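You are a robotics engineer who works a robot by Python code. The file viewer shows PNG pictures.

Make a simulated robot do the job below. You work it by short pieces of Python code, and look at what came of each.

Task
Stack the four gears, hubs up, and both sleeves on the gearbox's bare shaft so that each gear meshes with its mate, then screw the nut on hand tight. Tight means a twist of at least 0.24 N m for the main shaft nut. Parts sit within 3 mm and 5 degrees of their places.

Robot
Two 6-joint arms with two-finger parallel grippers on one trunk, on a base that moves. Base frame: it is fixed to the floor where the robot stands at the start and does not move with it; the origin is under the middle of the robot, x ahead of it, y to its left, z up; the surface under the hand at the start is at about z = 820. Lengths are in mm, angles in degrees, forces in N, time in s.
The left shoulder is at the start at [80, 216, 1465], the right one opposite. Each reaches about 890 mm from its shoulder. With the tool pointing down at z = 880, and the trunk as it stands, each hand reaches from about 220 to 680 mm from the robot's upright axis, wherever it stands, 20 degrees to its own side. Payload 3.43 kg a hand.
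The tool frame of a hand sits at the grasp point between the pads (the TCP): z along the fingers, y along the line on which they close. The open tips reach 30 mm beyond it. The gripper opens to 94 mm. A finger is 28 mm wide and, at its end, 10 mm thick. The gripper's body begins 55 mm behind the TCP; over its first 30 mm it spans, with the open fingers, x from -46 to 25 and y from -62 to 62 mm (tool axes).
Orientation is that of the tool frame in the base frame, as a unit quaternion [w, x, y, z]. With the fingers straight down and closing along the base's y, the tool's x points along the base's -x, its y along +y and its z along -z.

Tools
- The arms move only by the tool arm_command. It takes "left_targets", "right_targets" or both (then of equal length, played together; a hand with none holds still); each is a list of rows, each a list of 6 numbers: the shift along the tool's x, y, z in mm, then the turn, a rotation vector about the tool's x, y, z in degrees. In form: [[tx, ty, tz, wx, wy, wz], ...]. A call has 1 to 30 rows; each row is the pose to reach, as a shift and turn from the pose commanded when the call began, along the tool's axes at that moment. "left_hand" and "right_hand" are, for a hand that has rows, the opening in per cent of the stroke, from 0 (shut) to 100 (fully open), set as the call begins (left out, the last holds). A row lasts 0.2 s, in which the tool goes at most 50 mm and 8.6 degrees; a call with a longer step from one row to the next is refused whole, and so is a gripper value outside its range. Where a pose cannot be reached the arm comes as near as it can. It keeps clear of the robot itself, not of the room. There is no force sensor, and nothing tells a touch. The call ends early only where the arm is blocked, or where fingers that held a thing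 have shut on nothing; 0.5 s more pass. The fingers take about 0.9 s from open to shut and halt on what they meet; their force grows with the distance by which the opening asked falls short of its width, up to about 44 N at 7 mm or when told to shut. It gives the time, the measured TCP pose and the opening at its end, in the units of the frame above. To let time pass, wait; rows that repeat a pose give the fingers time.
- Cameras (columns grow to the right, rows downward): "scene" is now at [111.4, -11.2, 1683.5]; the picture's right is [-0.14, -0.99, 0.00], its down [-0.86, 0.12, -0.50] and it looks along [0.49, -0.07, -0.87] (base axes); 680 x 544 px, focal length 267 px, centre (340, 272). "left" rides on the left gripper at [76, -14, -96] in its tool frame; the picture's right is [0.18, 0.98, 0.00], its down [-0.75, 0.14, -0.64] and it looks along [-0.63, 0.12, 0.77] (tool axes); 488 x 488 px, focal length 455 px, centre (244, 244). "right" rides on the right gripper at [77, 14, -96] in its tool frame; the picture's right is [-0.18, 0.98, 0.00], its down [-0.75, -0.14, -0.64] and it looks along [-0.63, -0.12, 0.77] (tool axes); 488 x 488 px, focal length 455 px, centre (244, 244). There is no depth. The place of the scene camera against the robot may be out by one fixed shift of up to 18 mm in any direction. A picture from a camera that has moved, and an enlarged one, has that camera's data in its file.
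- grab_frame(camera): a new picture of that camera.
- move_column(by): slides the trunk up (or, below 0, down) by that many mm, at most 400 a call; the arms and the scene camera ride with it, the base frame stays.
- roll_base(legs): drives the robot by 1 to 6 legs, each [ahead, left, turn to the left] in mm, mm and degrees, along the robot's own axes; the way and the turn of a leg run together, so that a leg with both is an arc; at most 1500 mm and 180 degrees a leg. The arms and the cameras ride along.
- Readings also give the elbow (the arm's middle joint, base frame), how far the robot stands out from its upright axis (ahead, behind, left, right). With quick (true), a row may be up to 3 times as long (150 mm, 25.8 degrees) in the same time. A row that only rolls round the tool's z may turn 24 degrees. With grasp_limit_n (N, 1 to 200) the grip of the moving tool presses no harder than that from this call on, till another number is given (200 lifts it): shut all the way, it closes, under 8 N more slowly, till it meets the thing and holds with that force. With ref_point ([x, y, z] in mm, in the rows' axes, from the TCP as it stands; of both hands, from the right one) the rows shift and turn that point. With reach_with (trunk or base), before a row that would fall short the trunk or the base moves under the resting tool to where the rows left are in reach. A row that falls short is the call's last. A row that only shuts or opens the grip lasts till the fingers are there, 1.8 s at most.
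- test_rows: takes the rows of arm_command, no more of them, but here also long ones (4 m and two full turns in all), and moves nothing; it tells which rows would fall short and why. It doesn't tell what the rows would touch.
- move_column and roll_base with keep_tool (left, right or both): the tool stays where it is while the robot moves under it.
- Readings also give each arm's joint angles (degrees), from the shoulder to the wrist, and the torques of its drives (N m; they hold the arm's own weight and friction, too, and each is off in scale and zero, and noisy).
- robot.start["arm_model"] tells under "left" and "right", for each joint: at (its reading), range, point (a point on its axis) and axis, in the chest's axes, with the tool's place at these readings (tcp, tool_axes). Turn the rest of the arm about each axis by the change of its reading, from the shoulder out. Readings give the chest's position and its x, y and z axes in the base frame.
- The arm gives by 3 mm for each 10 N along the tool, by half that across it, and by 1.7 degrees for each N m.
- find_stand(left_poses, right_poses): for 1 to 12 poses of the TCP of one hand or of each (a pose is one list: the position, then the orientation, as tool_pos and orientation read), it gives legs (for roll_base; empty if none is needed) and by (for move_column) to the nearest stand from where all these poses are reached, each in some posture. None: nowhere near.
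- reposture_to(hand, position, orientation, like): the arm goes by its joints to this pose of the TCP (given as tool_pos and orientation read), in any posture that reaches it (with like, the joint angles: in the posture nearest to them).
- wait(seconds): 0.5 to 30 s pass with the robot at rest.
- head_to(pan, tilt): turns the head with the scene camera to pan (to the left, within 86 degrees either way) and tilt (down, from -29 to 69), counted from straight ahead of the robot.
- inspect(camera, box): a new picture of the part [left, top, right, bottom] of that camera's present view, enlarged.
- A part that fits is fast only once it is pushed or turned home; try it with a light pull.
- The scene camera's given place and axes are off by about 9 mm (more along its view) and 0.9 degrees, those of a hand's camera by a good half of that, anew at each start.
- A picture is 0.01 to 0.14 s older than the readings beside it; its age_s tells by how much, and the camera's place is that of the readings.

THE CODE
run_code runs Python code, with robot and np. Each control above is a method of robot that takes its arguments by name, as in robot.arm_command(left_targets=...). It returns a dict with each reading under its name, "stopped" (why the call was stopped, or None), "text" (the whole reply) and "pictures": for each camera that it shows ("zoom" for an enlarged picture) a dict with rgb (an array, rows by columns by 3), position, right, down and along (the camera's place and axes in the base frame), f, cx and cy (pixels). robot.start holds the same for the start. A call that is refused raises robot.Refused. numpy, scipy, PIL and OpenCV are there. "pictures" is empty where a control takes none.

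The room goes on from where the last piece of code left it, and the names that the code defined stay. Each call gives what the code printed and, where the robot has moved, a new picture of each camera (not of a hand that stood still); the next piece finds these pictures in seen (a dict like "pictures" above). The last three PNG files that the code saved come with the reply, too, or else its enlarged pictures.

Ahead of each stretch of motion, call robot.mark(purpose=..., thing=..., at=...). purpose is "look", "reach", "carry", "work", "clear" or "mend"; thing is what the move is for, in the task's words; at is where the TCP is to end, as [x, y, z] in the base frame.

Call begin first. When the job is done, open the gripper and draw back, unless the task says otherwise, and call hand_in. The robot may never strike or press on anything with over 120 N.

Request:
begin()

```text
The code runs in /workdir/runs/start0.
time_s: 0.0
left_tool_pos: [552.4, 233.3, 999.7]
left_orientation: [0.0, 0.0, 1.0, 0.0]
left_width: 94.0
left_joint angles: [2.2, 20.3, 0.0, 88.4, 0.0, -108.8, -2.2]
left_joint torques: [-0.02, 22.09, -0.21, 8.57, 0.09, 0.05, -0.06]
left_elbow: [238.8, 224.1, 1138.3]
right_tool_pos: [400.0, -225.8, 998.3]
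right_orientation: [0.002, 0.001, 1.0, 0.0]
right_width: 94.0
right_joint angles: [1.9, -3.0, 0.0, 118.4, 0.0, -115.2, -1.9]
right_joint torques: [0.21, 5.9, 0.54, 5.03, -0.02, -0.06, 0.04]
right_elbow: [96.2, -215.5, 1100.2]
trunk travel left (down, up): [-796.0, 44.0]
robot x, y, heading: [-0.7, 1.1, -0.1]
stands out: [599.0, 332.0, 307.0, 307.0]
chest position: [0.3, 0.3, 1465.6]
chest axes: [[1.0, 0.0, -0.0002], [0.0, 1.0, 0.0], [0.0002, 0.0, 1.0]]
head pan, tilt: [-7.9, 60.2]
at 0 s; pictures: scene, right, left
```

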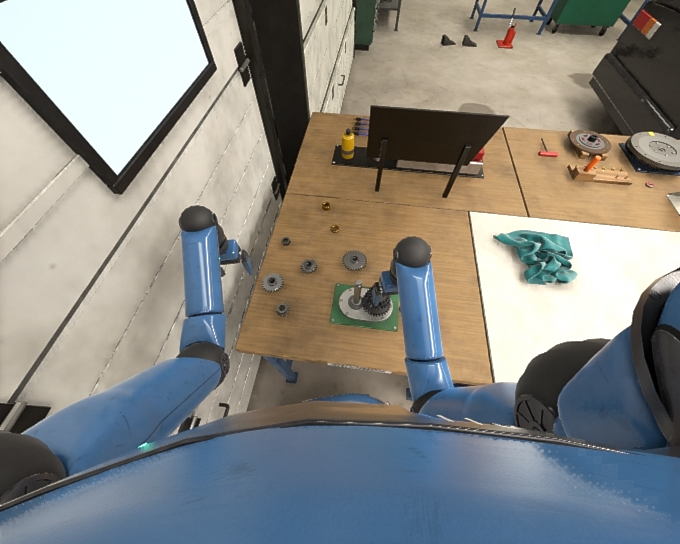

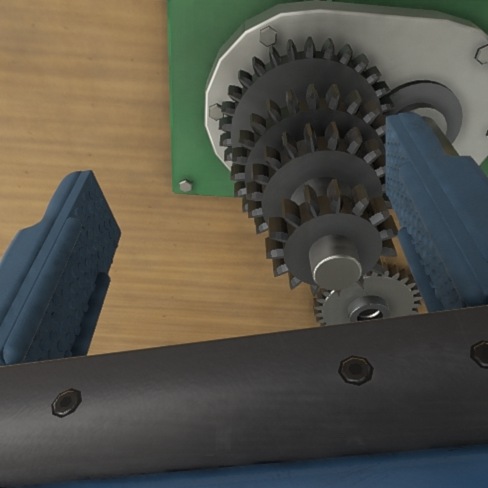

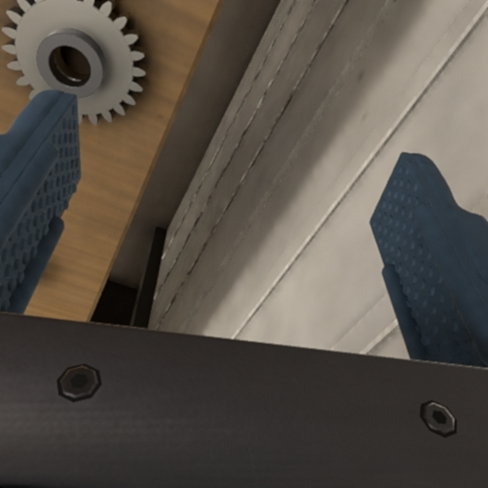

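```python
print(robot.start.keys())
print(robot.start['text'])
print(robot.start['arm_model'])
for k,p in robot.start['pictures'].items():
    print(k,{a:b for a,b in p.items() if a!='rgb'})
r=robot.inspect(camera='scene',box=[250,190,420,340])
print({a:b for a,b in r['pictures']['zoom'].items() if a!='rgb'}, r['pictures']['zoom']['rgb'].shape)
Z0=r['pictures']['zoom']
r=robot.inspect(camera='scene',box=[325,262,405,342]); Z1=r['pictures']['zoom']
r=robot.inspect(camera='scene',box=[250,230,340,320]); Z2=r['pictures']['zoom']
```

```text
dict_keys(['stopped', 'text', 'time_s', 'left_tool_pos', 'left_orientation', 'left_width', 'left_joint angles', 'left_joint torques', 'left_elbow', 'right_tool_pos', 'right_orientation', 'right_width', 'right_joint angles', 'right_joint torques', 'right_elbow', 'trunk travel left (down, up)', 'robot x, y, heading', 'stands out', 'chest position', 'chest axes', 'head pan, tilt', 'pictures', 'arm_model'])
time_s: 0.0
left_tool_pos: [552.4, 233.3, 999.7]
left_orientation: [0.0, 0.0, 1.0, 0.0]
left_width: 94.0
left_joint angles: [2.2, 20.3, 0.0, 88.4, 0.0, -108.8, -2.2]
left_joint torques: [-0.02, 22.09, -0.21, 8.57, 0.09, 0.05, -0.06]
left_elbow: [238.8, 224.1, 1138.3]
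right_tool_pos: [400.0, -225.8, 998.3]
right_orientation: [0.002, 0.001, 1.0, 0.0]
right_width: 94.0
right_joint angles: [1.9, -3.0, 0.0, 118.4, 0.0, -115.2, -1.9]
right_joint torques: [0.21, 5.9, 0.54, 5.03, -0.02, -0.06, 0.04]
right_elbow: [96.2, -215.5, 1100.2]
trunk travel left (down, up): [-796.0, 44.0]
robot x, y, heading: [-0.7, 1.1, -0.1]
stands out: [599.0, 332.0, 307.0, 307.0]
chest position: [0.3, 0.3, 1465.6]
chest axes: [[1.0, 0.0, -0.0002], [0.0, 1.0, 0.0], [0.0002, 0.0, 1.0]]
head pan, tilt: [-7.9, 60.2]
{'left': {'at': [2.17, 20.31, 0.0, 88.45, 0.0, -108.76, -2.18], 'range': [[-107.0, 107.0], [-66.0, 124.0], [0.0, 0.0], [2.0, 147.0], [-164.0, 164.0], [-115.0, 115.0], [-172.0, 172.0]], 'point': [[79.7, 215.6, 102.1], [79.7, 215.6, 0.2], [117.4, 217.1, -101.7], [240.2, 221.7, -326.8], [348.2, 225.8, -329.1], [552.5, 233.6, -259.6], [552.6, 233.6, -329.6]], 'axis': [[-0.0002, 0.0, 1.0], [0.0379, -0.9993, 0.0], [0.0, 0.0, 0.0], [0.0379, -0.9993, 0.0], [-0.9461, -0.0359, -0.3218], [0.038, -0.9993, 0.0], [-0.0003, -0.0001, 1.0]], 'slides': [False, False, False, False, False, False, False], 'tcp': [552.6, 233.6, -464.6], 'tool_axes': [[-1.0, 0.0, -0.0003], [0.0, 1.0, 0.0001], [0.0003, 0.0001, -1.0]]}, 'right': {'at': [1.88, -3.02, 0.0, 118.44, -0.04, -115.16, -1.91], 'range': [[-107.0, 107.0], [-66.0, 124.0], [0.0, 0.0], [2.0, 147.0], [-164.0, 164.0], [-115.0, 115.0], [-172.0, 172.0]], 'point': [[79.7, -215.6, 102.1], [79.7, -215.6, 0.2], [74.0, -215.4, -108.4], [97.6, -216.2, -363.7], [205.3, -219.7, -353.4], [400.2, -226.1, -260.7], [400.5, -226.2, -330.7]], 'axis': [[0.0002, 0.0, -1.0], [-0.0327, -0.9995, 0.0], [0.0, 0.0, 0.0], [-0.0327, -0.9995, 0.0], [0.9026, -0.0296, 0.4294], [-0.033, -0.9995, 0.0006], [0.0046, -0.0007, -1.0]], 'slides': [False, False, False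, False, False, False, False], 'tcp': [401.1, -226.3, -465.7], 'tool_axes': [[-1.0, -0.0003, -0.0046], [-0.0003, 1.0, -0.0007], [0.0046, -0.0007, -1.0]]}}
scene {'position': array([ 111.4,  -11.2, 1683.5]), 'right': array([-0.1369, -0.9906,  0.    ]), 'down': array([-0.8593,  0.1188, -0.4975]), 'along': array([ 0.4928, -0.0681, -0.8675]), 'f': 267.4, 'cx': 340.0, 'cy': 272.0, 'age_s': 0.054}
right {'position': array([ 324.9, -212.2, 1095.3]), 'right': array([ 1.829e-01,  9.832e-01, -1.000e-04]), 'down': array([ 0.7512, -0.1396,  0.6451]), 'along': array([ 0.6342, -0.118 , -0.7641]), 'f': 455.3, 'cx': 244.0, 'cy': 244.0, 'age_s': 0.038}
left {'position': array([ 477.3,  218.4, 1095.2]), 'right': array([-0.1826,  0.9832,  0.0014]), 'down': array([0.7539, 0.1392, 0.6421]), 'along': array([ 0.6311,  0.1183, -0.7667]), 'f': 455.3, 'cx': 244.0, 'cy': 244.0, 'age_s': 0.049}
{'position': array([ 111.4,  -11.2, 1683.5]), 'right': array([-0.1369, -0.9906,  0.    ]), 'down': array([-0.8593,  0.1188, -0.4975]), 'along': array([ 0.4928, -0.0681, -0.8675]), 'f': 969.8, 'cx': 358.1, 'cy': 297.4, 'age_s': 0.054} (544, 680, 3)
at 0 s; pictures: 002_zoom.png, 003_zoom.png, 004_zoom.png
```

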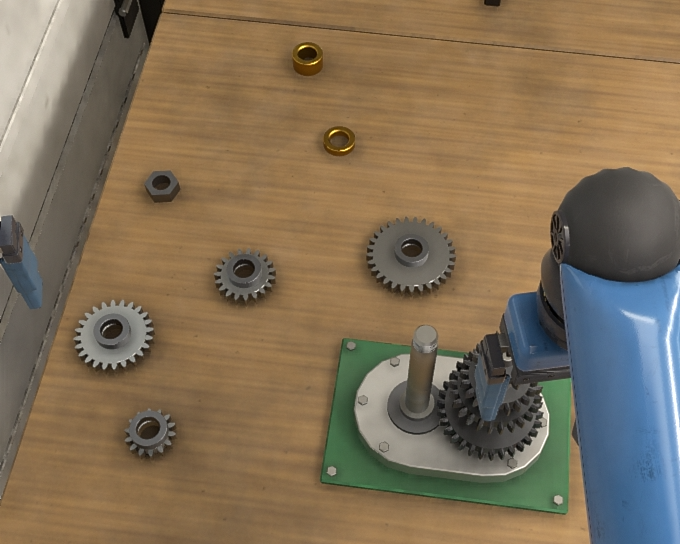

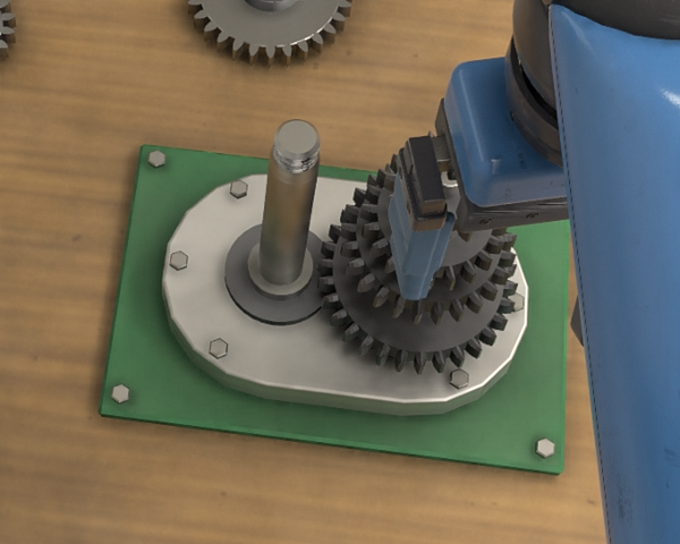

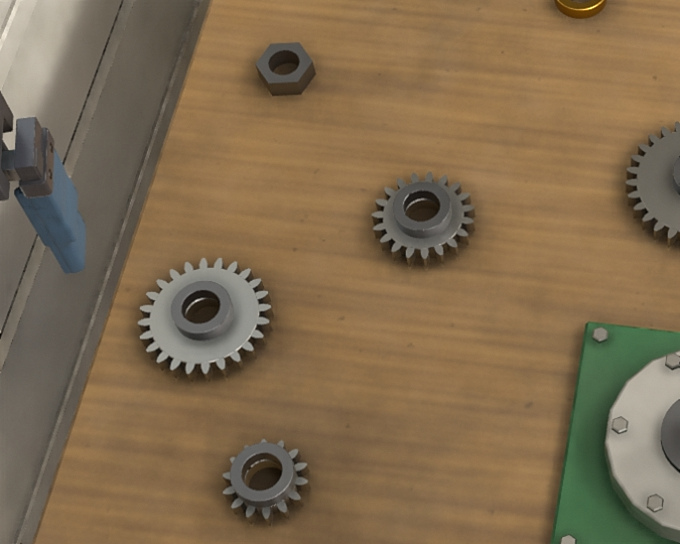

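```python
from PIL import Image
import cv2
def zoom(cam,box):
    return robot.inspect(camera=cam,box=[int(b) for b in box])['pictures']['zoom']
R1=zoom('right',[190,10,488,330])
R2=zoom('right',[240,140,440,340])
L1=zoom('left',[0,0,160,160])
```

```text
at 0 s; pictures: 005_zoom.png, 006_zoom.png, 007_zoom.png
```

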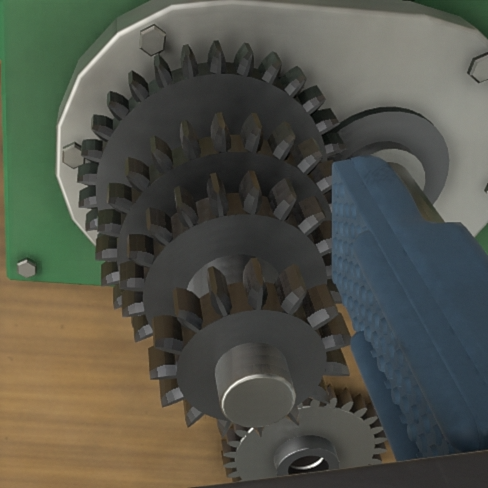

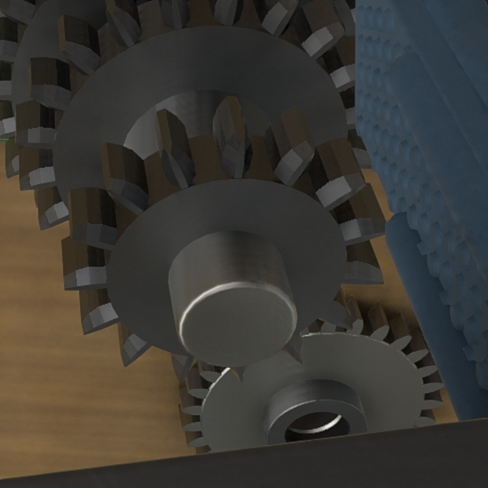

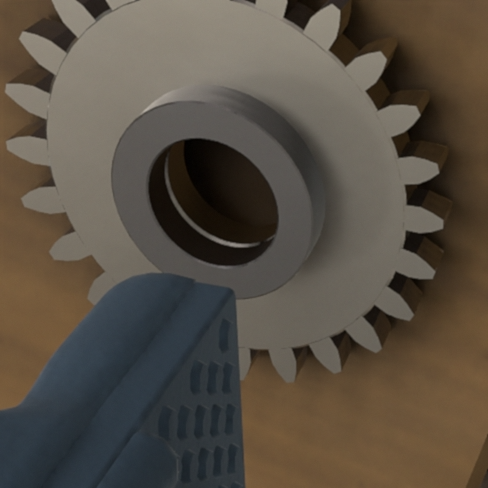

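```python
def ray(p,u,v):
    d=p['along']+p['right']*(u-p['cx'])/p['f']+p['down']*(v-p['cy'])/p['f']
    return np.array(p['position'],float),d/np.linalg.norm(d)
def onz(p,u,v,z):
    o,d=ray(p,u,v); return o+d*(z-o[2])/d[2]
def proj(p,X):
    X=np.atleast_2d(X)-p['position']
    z=X@p['along']
    return np.stack([p['cx']+p['f']*(X@p['right'])/z,p['cy']+p['f']*(X@p['down'])/z],-1)
np.set_printoptions(precision=2,suppress=True,linewidth=160)
for n,(u,v,z) in dict(sl_tall=(308,52,835),sl_short=(339,138,828),nut=(162,182,835),g20=(244,268,840),g26=(112,329,840),g14=(148,428,840),g32=(411,247,840),shaft_base=(417,405,845),shaft_top=(426,334,980)).items():
    print(n,onz(Z0,u,v,z))
S0=robot.start['pictures']['scene']
def zoom_at(cam,X,half,pic=None):
    p=pic or robot.grab_frame(camera=cam)['pictures'][cam]
    u,v=proj(p,X)[0]
    return zoom(cam,[u-half,v-half,u+half,v+half])
A=zoom('scene',[312,196,348,238]);B=zoom('scene',[335,245,373,277]);C=zoom('scene',[268,297,296,323])
```

```text
sl_tall [932.1  -64.96 835.  ]
sl_short [804.67 -85.37 828.  ]
nut [765.1  112.74 835.  ]
g20 [640.76  33.18 840.  ]
g26 [588.21 167.43 840.  ]
g14 [478.53 135.48 840.  ]
g32 [ 642.56 -139.79  840.  ]
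shaft_base [ 465.04 -115.78  845.  ]
shaft_top [ 469.22 -116.75  980.  ]
at 0 s; pictures: 008_zoom.png, 009_zoom.png, 010_zoom.png
```

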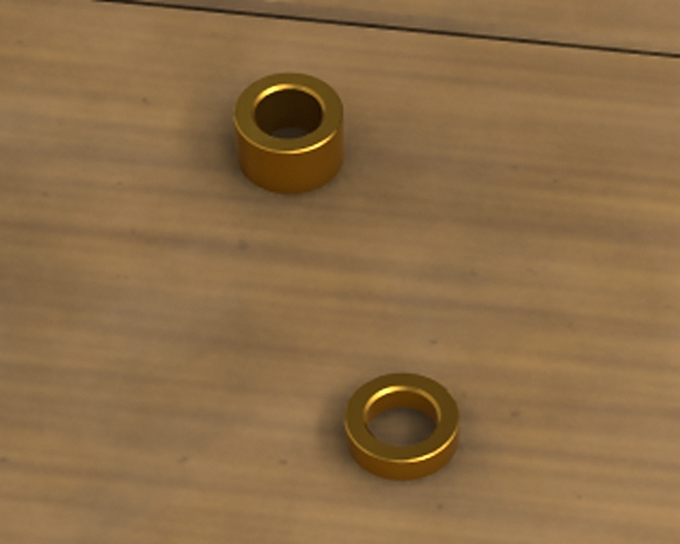

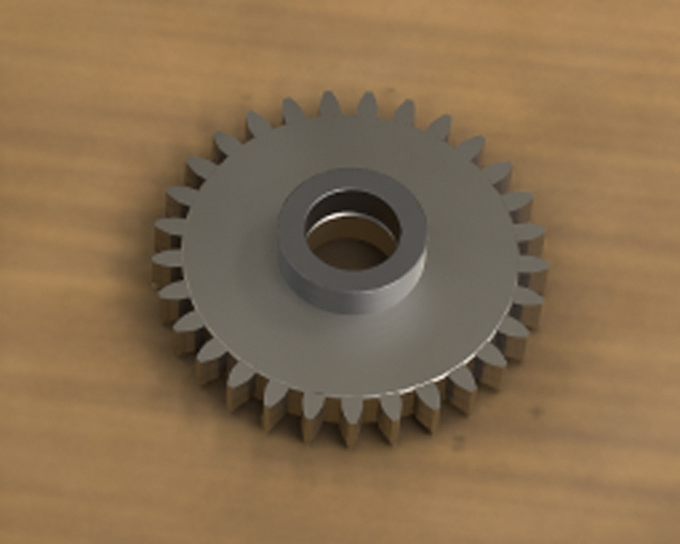

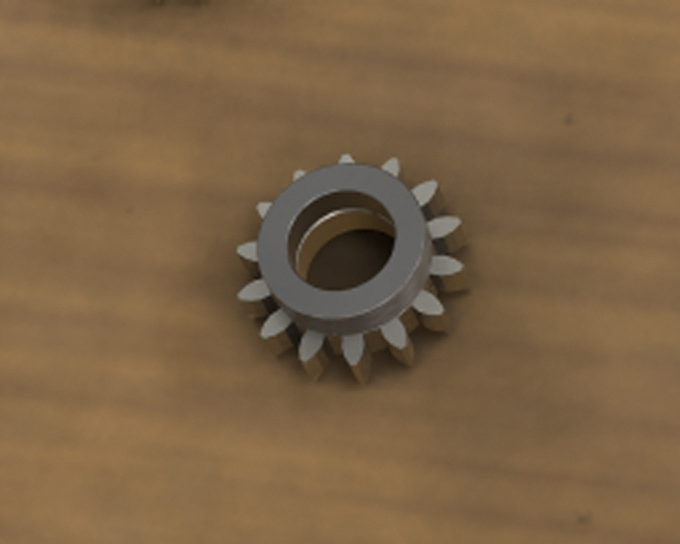

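```python
def dist_px(p,a,b,z): return np.linalg.norm(onz(p,*a,z)-onz(p,*b,z))
def height(p,top,bot,zb=820):
    P=onz(p,*bot,zb); o,d=ray(p,*top)
    t=((P-o)[:2]@d[:2])/(d[:2]@d[:2]); return (o+d*t)[2]-zb
print('tall sleeve od',dist_px(A,(234,113),(344,113),842),'id',dist_px(A,(254,113),(324,113),842),'h',height(A,(290,153),(291,193)))
print('short sleeve od',dist_px(A,(345,418),(459,418),830),'id',dist_px(A,(365,418),(439,418),830),'h',height(A,(402,461),(402,479)))
print('big od',dist_px(B,(152,258),(549,264),832),'hub',dist_px(B,(278,229),(428,229),842),'bore',dist_px(B,(304,229),(402,229),842),'th',height(B,(351,425),(349,447)),'hub h',height(B,(352,291),(351,314),832))
print('small od',dist_px(C,(237,251),(462,267),832),'hub',dist_px(C,(258,241),(427,241),842))
D=zoom('scene',[274,230,298,252]);E=zoom('scene',[340,272,380,312]);F=zoom('scene',[358,272,402,324])
```

```text
tall sleeve od 36.00070397059952 id 22.909538890381533 h 18.705930920041737
short sleeve od 35.733134242782334 id 23.195192403209564 h 8.975368648936978
big od 93.38601570678205 hub 35.035583300400575 bore 22.88991442292841 th 10.190277909139468 hub h 10.109206383713286
small od 48.328527078510625 hub 35.56431254752239
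at 0 s; pictures: 011_zoom.png, 012_zoom.png, 013_zoom.png
```

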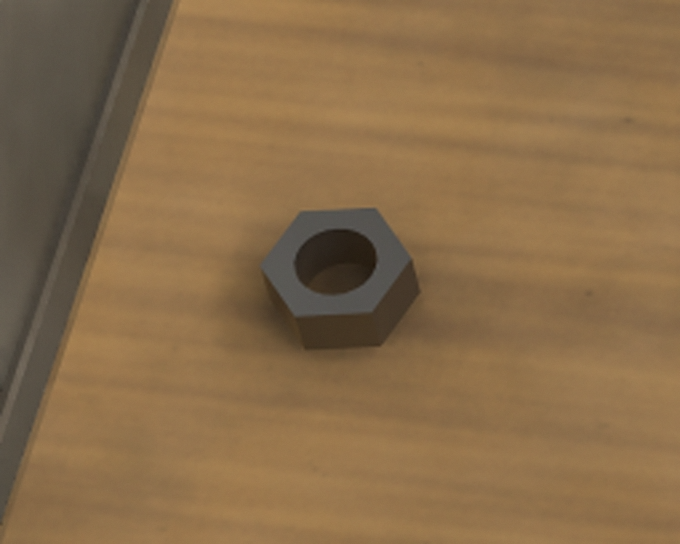

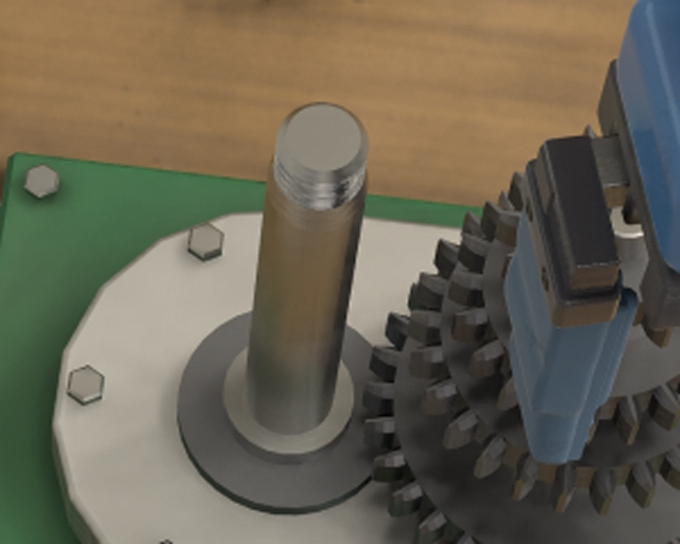

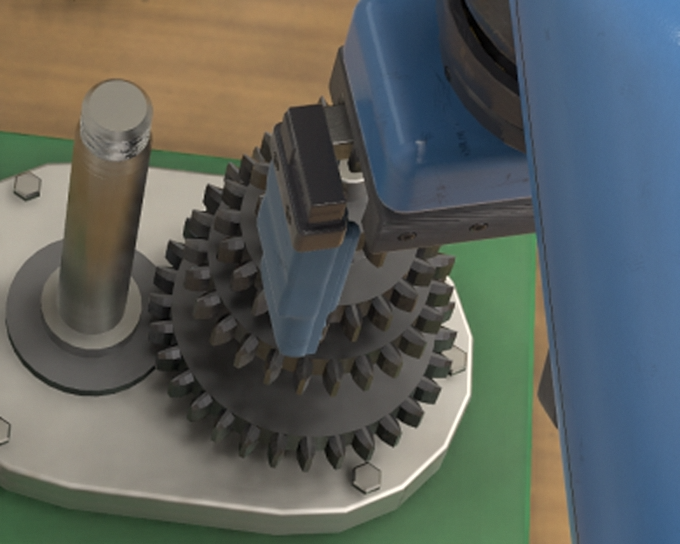

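```python
for uv in [(238,350),(405,374),(490,385),(311,113)]: print('table',uv,onz(S0,*uv,820))
for uv in [(292,380),(245,408),(345,395),(320,398),(385,402)]: print('floor',uv,onz(S0,*uv,0),onz(S0,*uv,300))
from scipy.spatial.transform import Rotation as Rot
def Rdown(yaw=0,tilt=0):
    # yaw about base z; tilt>0: fingers lean forward (away from robot)
    R0=np.array([[-1,0,0],[0,1,0],[0,0,-1.]])
    return Rot.from_euler('z',yaw,degrees=True).as_matrix()@Rot.from_euler('y',-tilt,degrees=True).as_matrix()@R0
def quat(R):
    q=Rot.from_matrix(R).as_quat(); return [float(q[3]),float(q[0]),float(q[1]),float(q[2])]
def Rq(q): return Rot.from_quat([q[1],q[2],q[3],q[0]]).as_matrix()
def pose(p,R): return [float(x) for x in p]+quat(R)
PP=dict(g1=(478,135),g2=(641,33),g3=(588,167),g4=(642,-140),ss=(805,-85),st=(928,-65),nut=(765,113))
for n,xy in PP.items():
    for h in ['left','right']:
        r=robot.find_stand(**{h+'_poses':[pose([*xy,858],Rdown()),pose([*xy,920],Rdown())]})
        r2=robot.find_stand(**{h+'_poses':[pose([*xy,858],Rdown()),pose([467,-116,1050],Rdown()),pose([467,-116,890],Rdown())]})
        print(n,h,r['text'].replace('\n',' | '),'   ||  ',r2['text'].replace('\n',' | '))
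G=zoom('scene',[225,330,425,440])
```

```text
table (238, 350) [362.42 282.5  820.  ]
table (405, 374) [ 219.   -226.47  820.  ]
table (490, 385) [ 153.76 -470.76  820.  ]
table (311, 113) [1649.96  -58.49  820.  ]
floor (292, 380) [379.76 237.28   0.  ] [331.93 193.   300.  ]
floor (245, 408) [268.25 506.01   0.  ] [240.3  413.85 300.  ]
floor (345, 395) [257.24 -60.3    0.  ] [231.25 -51.55 300.  ]
floor (320, 398) [261.33  83.48   0.  ] [234.61  66.61 300.  ]
floor (385, 402) [ 190.31 -279.88    0.  ] [ 176.25 -232.    300.  ]
g1 left legs: [[75.0, 0.0, 0.0]] | by: 0.0    ||   legs: [] | by: 0.0
g1 right legs: [[75.0, 75.0, 0.0]] | by: -100.0    ||   legs: None | by: None
g2 left legs: [[75.0, 0.0, 0.0], [0.0, 0.0, -15.0]] | by: -100.0    ||   legs: None | by: None
g2 right legs: [[75.0, 75.0, 0.0], [0.0, 0.0, 15.0]] | by: -100.0    ||   legs: None | by: None
g3 left legs: [[75.0, 0.0, 0.0]] | by: -100.0    ||   legs: None | by: None
g3 right legs: [[75.0, 75.0, 0.0], [0.0, 0.0, 15.0]] | by: -100.0    ||   legs: None | by: None
g4 left legs: [[150.0, -75.0, 0.0], [0.0, 0.0, -15.0]] | by: -100.0    ||   legs: None | by: None
g4 right legs: [[75.0, 0.0, 0.0], [0.0, 0.0, 15.0]] | by: -100.0    ||   legs: None | by: None
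ss left legs: [[75.0, -75.0, 0.0], [0.0, 0.0, -60.0]] | by: -100.0    ||   legs: None | by: None
ss right legs: [[75.0, 0.0, 0.0], [0.0, 0.0, 60.0]] | by: -100.0    ||   legs: None | by: None
st left legs: None | by: None    ||   legs: None | by: None
st right legs: None | by: None    ||   legs: None | by: None
nut left legs: [[150.0, -75.0, 0.0], [0.0, 0.0, -15.0]] | by: -100.0    ||   legs: None | by: None
nut right legs: [[75.0, 75.0, 0.0], [0.0, 0.0, 60.0]] | by: -100.0    ||   legs: None | by: None
at 0 s; pictures: scene, 042_zoom.png
```

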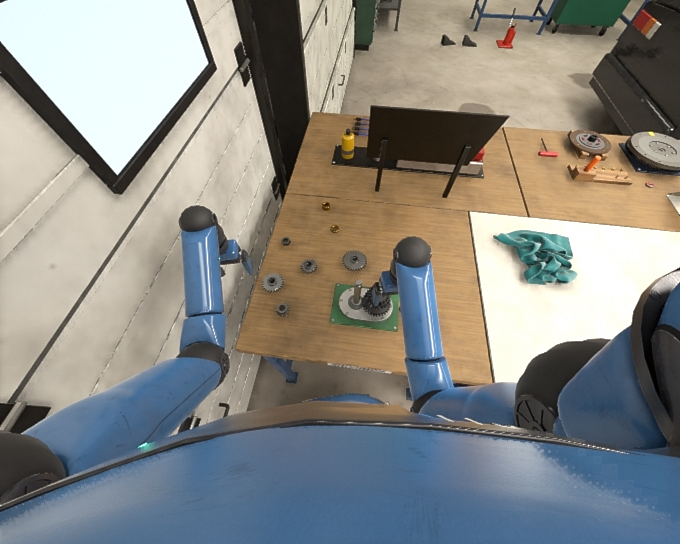

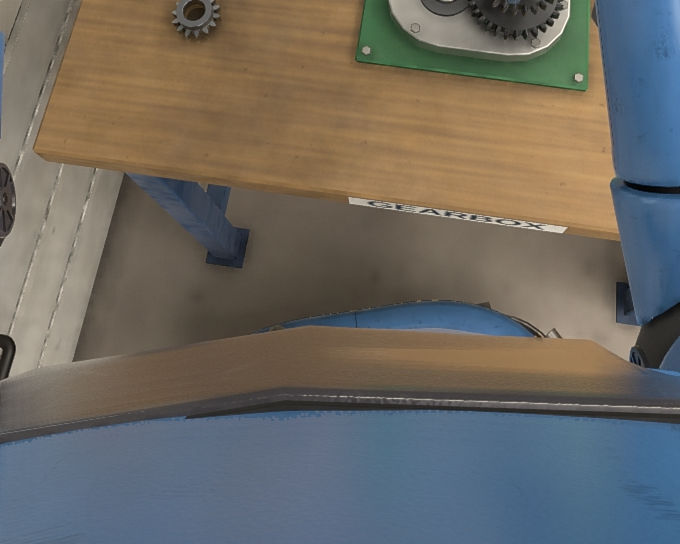

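```python
AM=robot.start['arm_model']
def fk(hand,q,chest=np.array([0,0,1465.6]),Rc=np.eye(3),pts=False):
    m=AM[hand]; R=np.eye(3); t=np.zeros(3); P=[]
    for i in range(7):
        a=np.array(m['axis'][i],float); p=np.array(m['point'][i],float)
        P.append(chest+Rc@(R@p+t))
        if np.linalg.norm(a)<.5: continue
        Ri=Rot.from_rotvec(a/np.linalg.norm(a)*np.radians(q[i]-m['at'][i])).as_matrix()
        t=R@(p-Ri@p)+t; R=R@Ri
    pos=chest+Rc@(R@np.array(m['tcp'])+t); Rt=Rc@R@np.array(m['tool_axes']).T
    return (pos,Rt,np.array(P)) if pts else (pos,Rt)
from scipy.optimize import least_squares
IDX=[0,1,3,4,5,6]
def ik(hand,p,R,q0=None,chest=np.array([0,0,1465.6]),Rc=np.eye(3)):
    m=AM[hand]; q0=np.array(m['at'] if q0 is None else q0,float)
    lo=np.array(m['range'])[IDX,0];hi=np.array(m['range'])[IDX,1]
    def f(x):
        q=np.zeros(7);q[IDX]=x
        pp,RR=fk(hand,q,chest,Rc)
        return np.r_[pp-p,300*Rot.from_matrix(RR@R.T).as_rotvec()]
    s=least_squares(f,np.clip(q0[IDX],lo+.5,hi-.5),bounds=(lo,hi))
    q=np.zeros(7);q[IDX]=s.x
    return q,np.linalg.norm(s.fun)
def Rz(a): return Rot.from_euler('z',a,degrees=True).as_matrix()
def Rt(phi,t=0):
    # phi: azimuth of tool +x (camera side); t: fingers lean toward phi
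    s,c=np.sin(np.radians(t)),np.cos(np.radians(t))
    return Rz(phi)@np.array([[c,0,s],[0,-1,0],[s,0,-c]])
for uv in [(207,262),(243,267),(248,230),(617,283),(616,322)]: print('foot',onz(G,*uv,0))
for uv in [(265,330),(355,311),(430,301),(490,304),(555,332)]: print('base',onz(G,*uv,300),onz(G,*uv,1200))
for n in ['ss','st']:
  for h,phi in [('left',-45),('right',-15)]:
    R=Rt(phi,33); g=np.array([*PP[n],830.]); p=g-R[:,2]*24
    print(n,h,robot.find_stand(**{h+'_poses':[pose(p,R)]})['text'].replace('\n',' | '))
# countershaft: root circles in right camera picture
print(onz(R2,237,325,960),onz(R2,237,325,970),onz(R2,237,325,980))
print('bolt',onz(R1,152,38,843),onz(F,367,475,843))
print('bolt',onz(R1,72,155,843),onz(F,455,357,843))
print('bolt',onz(R1,483,67,843),onz(Z1,218,347,843))
print('g4',onz(R2,317,430,840),onz(B,353,229,840))
print('g3',onz(L1,213,201,840),onz(Z2,201,305,840))
```

```text
foot [373.35 273.4    0.  ]
foot [356.8  212.27   0.  ]
foot [416.12 200.15   0.  ]
foot [ 243.84 -419.27    0.  ]
foot [ 185.36 -401.97    0.  ]
base [228.42 147.12 300.  ] [ 152.3    44.13 1200.  ]
base [235.07  22.06 300.  ] [ 154.62    0.42 1200.  ]
base [233.36 -82.81 300.  ] [ 154.02  -36.22 1200.  ]
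base [ 218.19 -164.78  300.  ] [ 148.72  -64.87 1200.  ]
base [ 171.55 -246.33  300.  ] [ 132.42  -93.37 1200.  ]
ss left legs: [[75.0, -75.0, 0.0], [0.0, 0.0, -15.0]] | by: -300.0
ss right legs: [[75.0, 75.0, 0.0]] | by: -400.0
st left legs: [[150.0, -75.0, 0.0], [0.0, 0.0, -15.0]] | by: -400.0
st right legs: [[75.0, 75.0, 0.0], [0.0, 0.0, 30.0]] | by: -400.0
[ 459.64 -198.32  960.  ] [ 449.68 -199.34  970.  ] [ 439.72 -200.37  980.  ]
bolt [ 395.96 -212.86  843.  ] [ 398.43 -192.79  843.  ]
bolt [ 432.05 -249.2   843.  ] [ 433.74 -229.54  843.  ]
bolt [426.76 -99.87 843.  ] [429.62 -78.9  843.  ]
g4 [ 635.03 -161.37  840.  ] [ 641.52 -140.47  840.  ]
g3 [579.04 140.14 840.  ] [589.33 167.9  840.  ]
at 0 s; pictures: scene
```

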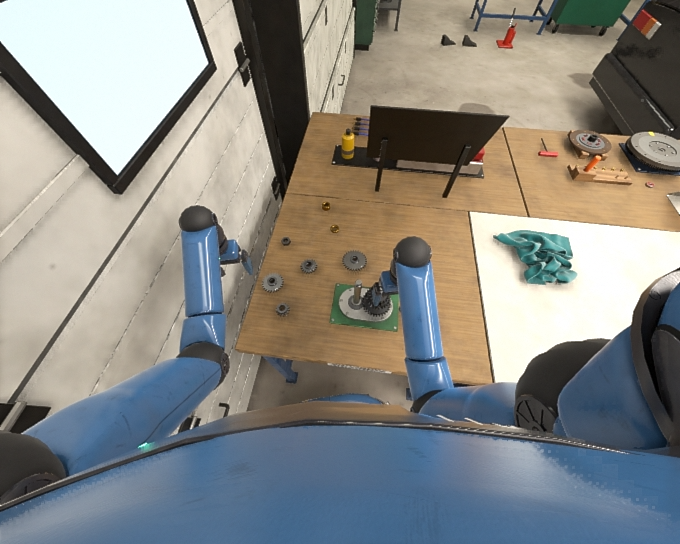

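```python
from scipy.ndimage import map_coordinates, gaussian_filter
def samp(p,X,sig=0):
    uv=proj(p,X.reshape(-1,3)); im=p['rgb'].astype(float)
    if sig: im=gaussian_filter(im,(sig,sig,0))
    o=np.stack([map_coordinates(im[...,c],[uv[:,1]-.5,uv[:,0]-.5],order=1,cval=0) for c in range(3)],-1)
    return o.reshape(X.shape)
def rect(p,c,z,half=55,s=6):
    # top view: up=+x, right=-y
    n=int(2*half*s); g=(np.arange(n)+.5)/s-half
    X=np.stack([c[0]-g[:,None]+0*g[None,:],c[1]-g[None,:]+0*g[:,None],np.full((n,n),float(z))],-1)
    return samp(p,X).astype(np.uint8)
def circ(c,r,n=180,a0=0,a1=360):
    a=np.radians(np.linspace(a0,a1,n,endpoint=False)); return np.array(c,float)+np.stack([r*np.cos(a),r*np.sin(a),0*a],-1)
def save(im,n): Image.fromarray(np.ascontiguousarray(im)).save(n)
def gam(im,g=.6): return (255*(im/255.)**g).astype(np.uint8)
G2=zoom('scene',[294,254,324,278]);G3=zoom('scene',[255,268,291,298])
ims=[]
for p,c,r in [(C,onz(C,342,241,840),21.5),(G2,onz(Z2,421,205,840),29),(G3,onz(Z2,201,305,840),37),(B,onz(B,353,229,840),44)]:
    v=samp(p,circ([c[0],c[1],830],r,720))[:,2]; Fq=np.abs(np.fft.rfft(v-v.mean())); print(c,np.argsort(-Fq[8:])[:3]+8)
    ims.append(rect(p,c,830,52,4.5))
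save(np.vstack([np.hstack(ims[:2]),np.hstack(ims[2:])]),'a.png')
# mosaic of zooms -> one large picture
def big(cam,box=None,k=3):
    base=robot.grab_frame(camera=cam)['pictures'][cam]
    H,W=base['rgb'].shape[:2]
    if box is None: box=[0,0,W,H]
    box=[int(max(0,box[0])),int(max(0,box[1])),int(min(W,box[2])),int(min(H,box[3]))]
    w,h=int(W/k),int(H/k)
    out=np.zeros(((box[3]-box[1])*k,(box[2]-box[0])*k,3),np.uint8)
    P=dict(base); P['f']=base['f']*k; P['cx']=(base['cx']-box[0])*k; P['cy']=(base['cy']-box[1])*k
    nx=int(np.ceil((box[2]-box[0]-4)/(w-4)));ny=int(np.ceil((box[3]-box[1]-4)/(h-4)))
    for x in np.linspace(box[0],max(box[0],box[2]-w),nx).round():
        for y in np.linspace(box[1],max(box[1],box[3]-h),ny).round():
            x=min(x,W-w);y=min(y,H-h)
            z=zoom(cam,[x,y,x+w,y+h]); s=P['f']/z['f']
            M=np.array([[s,0,P['cx']-.5-s*(z['cx']-.5)],[0,s,P['cy']-.5-s*(z['cy']-.5)]])
            im=cv2.warpAffine(z['rgb'],M,out.shape[1::-1],flags=cv2.INTER_CUBIC,borderMode=cv2.BORDER_REPLICATE)
            m=cv2.warpAffine(np.ones(z['rgb'].shape[:2],np.uint8),M,out.shape[1::-1],flags=cv2.INTER_NEAREST)>0
            out[m]=im[m]
    P['rgb']=out; return P
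RB0=big('right',[160,0,488,370],3)
save(gam(RB0['rgb']),'b.png')
```

```text
[478.32 135.29 840.  ] [14 13 28]
[640.76  33.68 840.  ] [19 20 18]
[589.33 167.9  840.  ] [24 25 47]
[ 641.52 -140.47  840.  ] [29 30 28]
at 0 s; pictures: a.png, b.png
```

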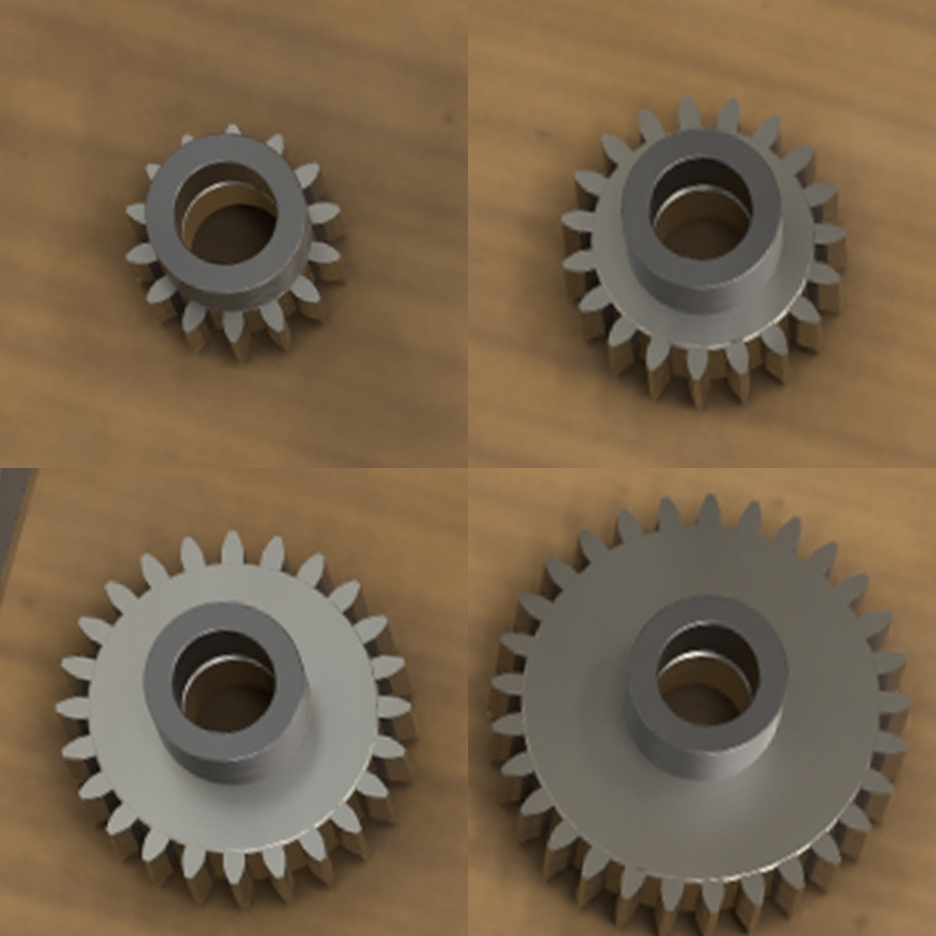

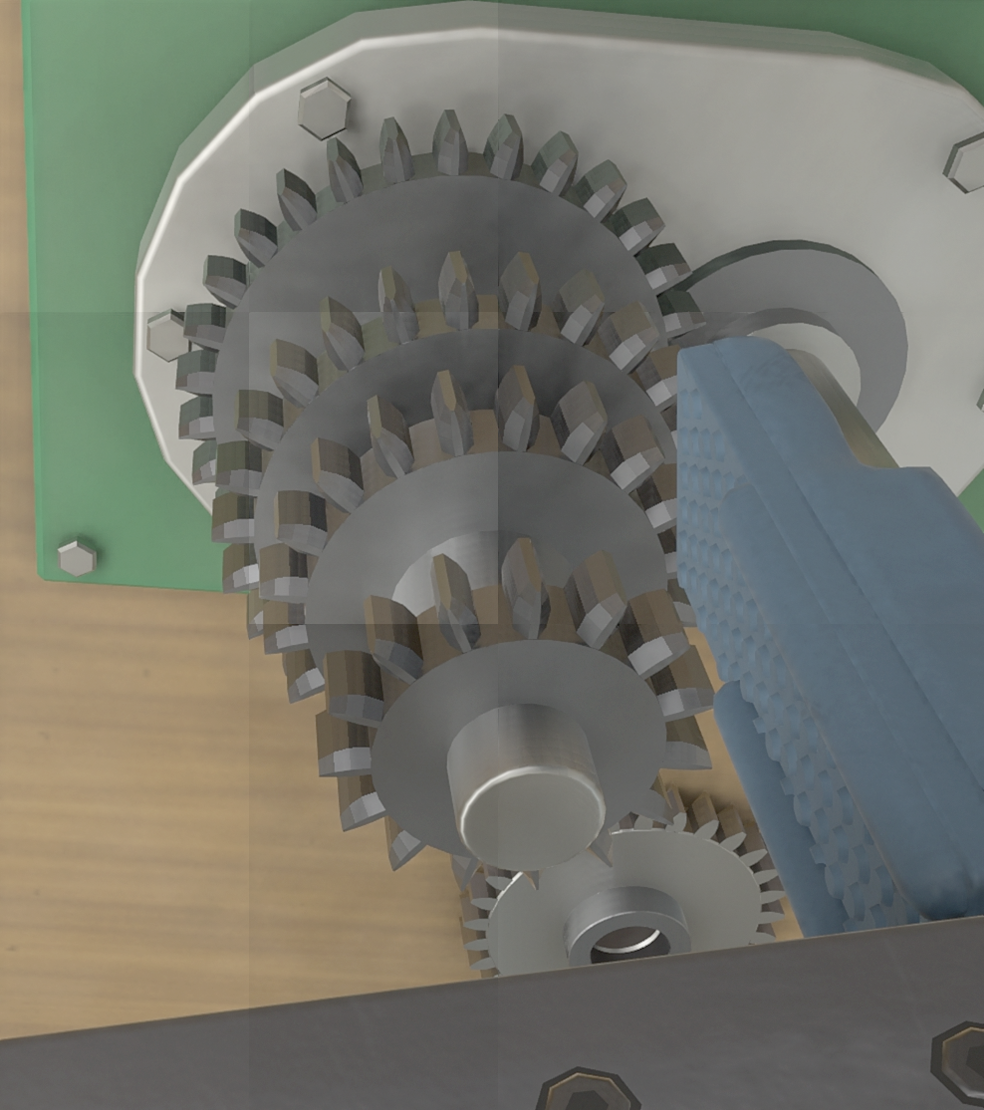

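```python
pts={3:[(372,760),(420,677),(478,648),(540,640),(600,653),(640,682),(665,730),(660,775),(440,850),(385,805)],
2:[(307,600),(325,545),(360,507),(410,472),(470,455),(540,455),(600,478),(650,520),(675,560)],
1:[(255,520),(262,460),(283,420),(320,385),(360,357),(420,334),(480,327),(560,340),(610,368),(650,407),(672,440)],
0:[(213,400),(225,330),(247,285),(280,245),(320,215),(362,193),(415,179),(465,175),(525,183),(570,200),(615,232),(650,275)]}
rr=[39.75,32.25,24.75,17.25]
def f(x):
    return np.array([np.linalg.norm(onz(RB0,*uv,x[2+k])[:2]-x[:2])-rr[k] for k in pts for uv in pts[k]])
s=least_squares(f,[450,-200,860,890,910,950]); print(s.x,np.std(s.fun))
for k in pts:
    s2=least_squares(lambda x:[np.linalg.norm(onz(RB0,*uv,x[2])[:2]-x[:2])-rr[k] for uv in pts[k]],[450,-200,900]); print(k,s2.x,np.std(s2.fun))
def draw(p,curves,im=None,col=(255,0,0),g=.6):
    im=gam(p['rgb'],g).copy() if im is None else im
    for X in curves:
        for u,v in proj(p,X):
            if 0<=u<im.shape[1] and 0<=v<im.shape[0]: im[int(v),int(u)]=col
    return im
save(draw(RB0,[circ([s.x[0],s.x[1],s.x[2+k]],rr[k],720) for k in pts]),'b.png')
```

```text
[ 437.98 -200.67  881.45  919.24  940.75  970.85] 0.4716248996618058
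3 [ 307.81 -214.52 1095.3 ] 0.0
2 [ 435.68 -200.7   944.86] 0.3096287150085085
1 [ 439.57 -201.08  915.75] 0.3858148211545143
0 [ 439.34 -200.33  877.12] 0.20270054619819386
at 0 s; pictures: b.png
```

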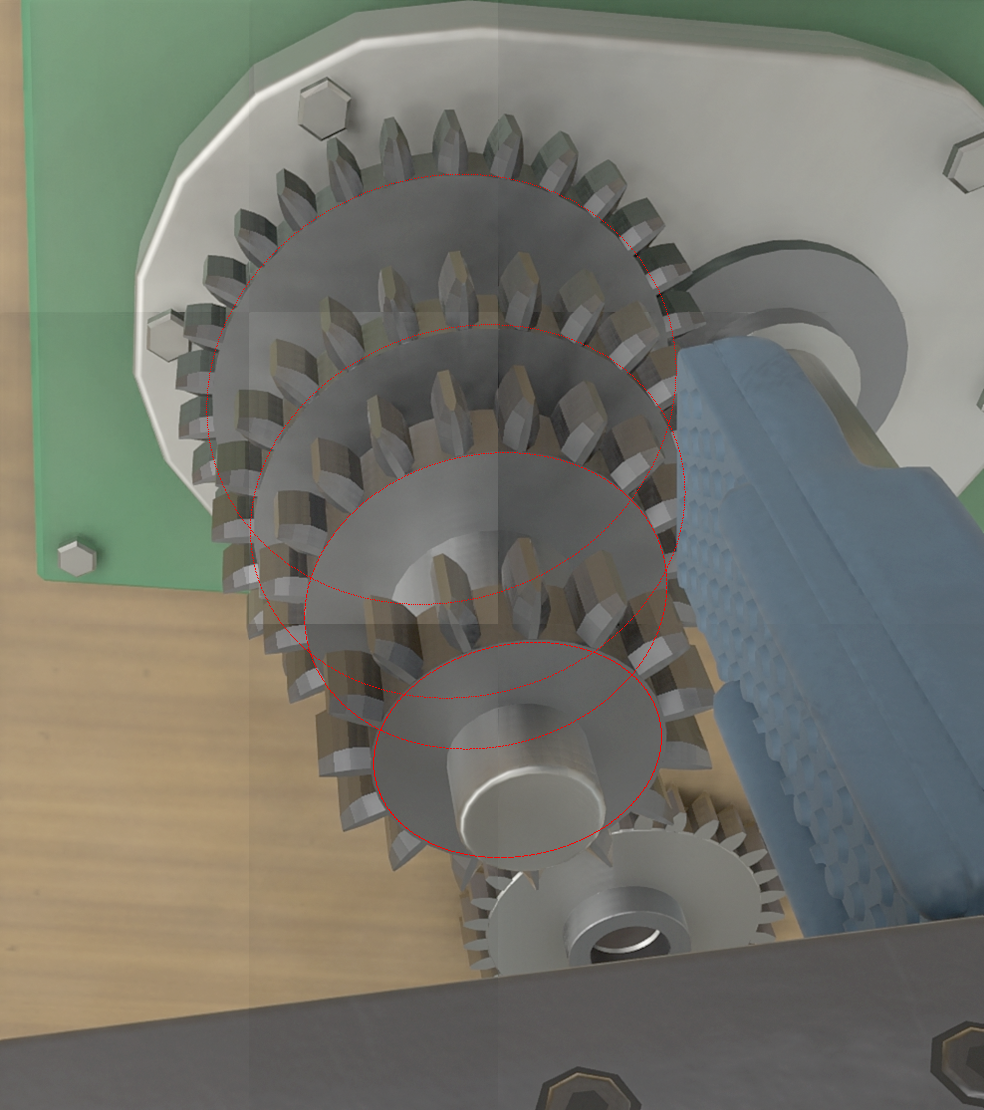

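```python
for X0 in [438,442,446]:
    def f(x):
        return np.array([np.linalg.norm(onz(RB0,*uv,x[1+k])[:2]-[X0,x[0]])-x[5+k] for k in pts for uv in pts[k]])
    s=least_squares(f,[-200,880,919,940,970]+rr); print(X0,s.x,np.diff(s.x[1:5]),np.std(s.fun))
H=zoom('scene',[330,290,370,330]);H2=zoom('scene',[345,276,369,298])
save(gam(H['rgb']),'a.png');save(gam(H2['rgb']),'b.png')
```

```text
438 [-200.69  879.73  917.66  941.97  970.98   39.28   31.68   25.35   17.63] [37.92 24.31 29.01] 0.35689989893723145
442 [-200.28  872.11  911.37  936.54  966.58   40.67   32.8    26.25   18.25] [39.26 25.17 30.04] 0.3695223533648415
446 [-199.88  864.49  905.09  931.12  962.18   42.06   33.92   27.14   18.87] [40.61 26.03 31.06] 0.3821448077922109
at 0 s; pictures: a.png, b.png
```

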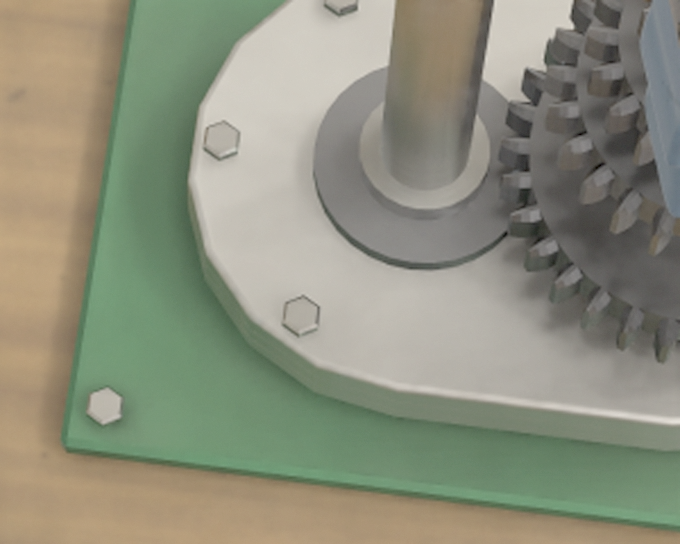

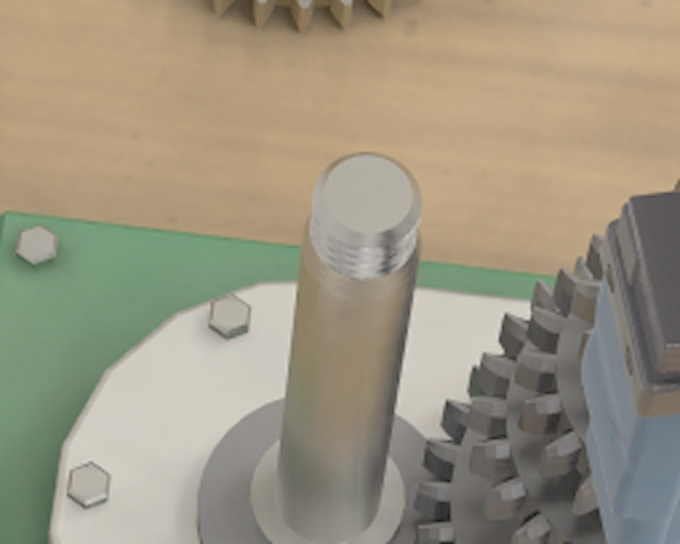

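```python
FL=zoom('left',[0,80,160,240]);FR=zoom('left',[328,135,488,295])
save(np.hstack([gam(FL['rgb'],.5),gam(FR['rgb'],.5)]),'a.png')
SL=zoom('scene',[212,232,268,284]);save(gam(SL['rgb']),'b.png')
LB0=big('left',None,2); save(gam(LB0['rgb'],.5),'c.png')
for i in range(3):
    r=robot.grab_frame(camera='left'); print(r.keys(), r['pictures']['left']['position'])
```

```text
dict_keys(['stopped', 'text', 'taken', 'pictures']) [ 477.3  218.4 1095.2]
dict_keys(['stopped', 'text', 'taken', 'pictures']) [ 477.3  218.4 1095.2]
dict_keys(['stopped', 'text', 'taken', 'pictures']) [ 477.3  218.4 1095.2]
at 0 s; pictures: a.png, b.png, c.png
```

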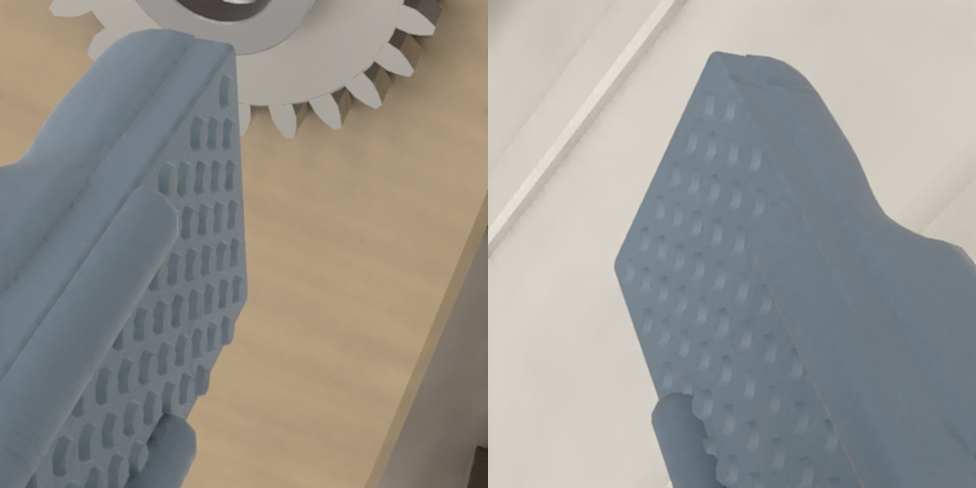

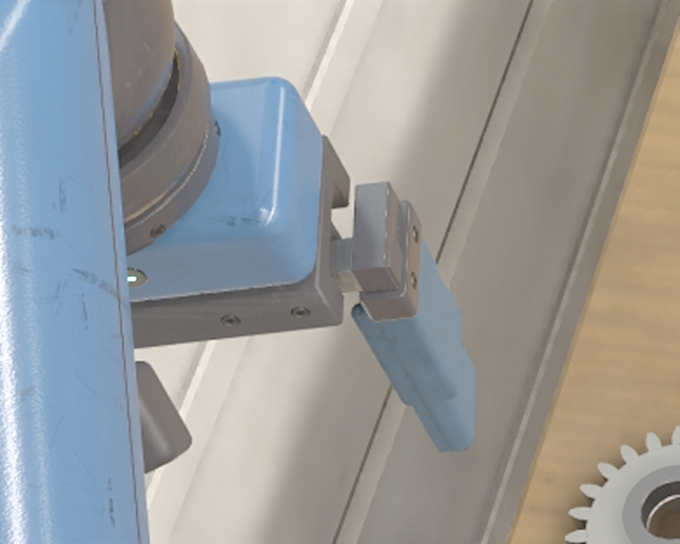

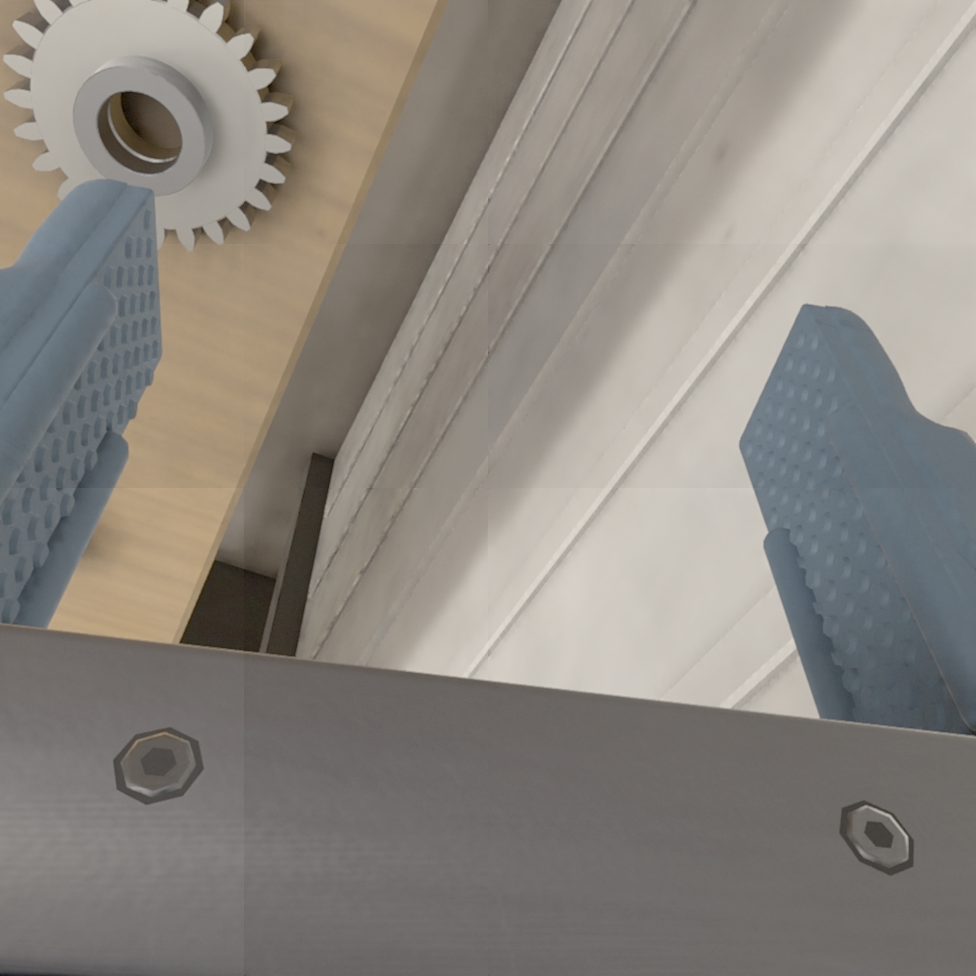

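```python
def camR(p): 
    M=np.stack([p['right'],p['down'],p['along']],1); U,_,V=np.linalg.svd(M); return U@V
Rt0=Rq(robot.start['left_orientation']); print(Rt0.T@camR(FL))
Rr0=Rq(robot.start['right_orientation']); print(Rr0.T@camR(RB0))
np.set_printoptions(precision=4);print(Rt0.T@camR(FL),'\n',Rr0.T@camR(RB0));np.set_printoptions(precision=2)
def nominal(s):
    a=np.array([-0.631,0.1172*s,0.7669]);a/=np.linalg.norm(a)
    r=np.array([0.1826*s,0.9832,0]);r-=a*(r@a);r/=np.linalg.norm(r)
    return np.stack([r,np.cross(a,r),a],1)
RC={'left':nominal(1),'right':nominal(-1)};TC={'left':np.array([75.7,-14.1,-96.]),'right':np.array([76.6,14.2,-96.])}
def toolcam(p,hand,dt=np.zeros(3),dw=np.zeros(3)):
    q=dict(p);R=Rot.from_rotvec(np.radians(dw)).as_matrix()@RC[hand]
    q.update(position=TC[hand]+dt,right=R[:,0],down=R[:,1],along=R[:,2]);return q
def ony(p,u,v,y):
    o,d=ray(p,u,v); return o+d*(y-o[1])/d[1]
for p,uv,y in [(FL,(236,46),-47),(FL,(247,298),-47),(FR,(716-488,50),47),(FR,(614-488,267),47),(FL,(177,210),-47),(FL,(195,430),-47),(FL,(160,190),-47),(FR,(665-488,395),47)]:
    print(ony(toolcam(p,'left'),*uv,y))
```

```text
[[ 0.18 -0.75 -0.63]
 [ 0.98  0.14  0.12]
 [-0.   -0.64  0.77]]
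[[-0.18 -0.75 -0.63]
 [ 0.98 -0.14 -0.12]
 [ 0.   -0.64  0.77]]
[[ 0.1826 -0.7539 -0.6311]
 [ 0.9832  0.1392  0.1183]
 [-0.0014 -0.6421  0.7666]] 
 [[-0.1809 -0.7541 -0.6314]
 [ 0.9835 -0.1381 -0.1168]
 [ 0.0008 -0.6421  0.7666]]
[ 24.24 -47.    15.41]
[  0.1  -47.    14.89]
[17.09 47.   31.05]
[-11.68  47.    31.75]
[ 18.23 -47.    -1.5 ]
[ -2.79 -47.    -1.66]
[ 21.56 -47.    -4.63]
[-10.64  47.     8.79]
at 0 s; pictures: none, as the robot has not moved
```

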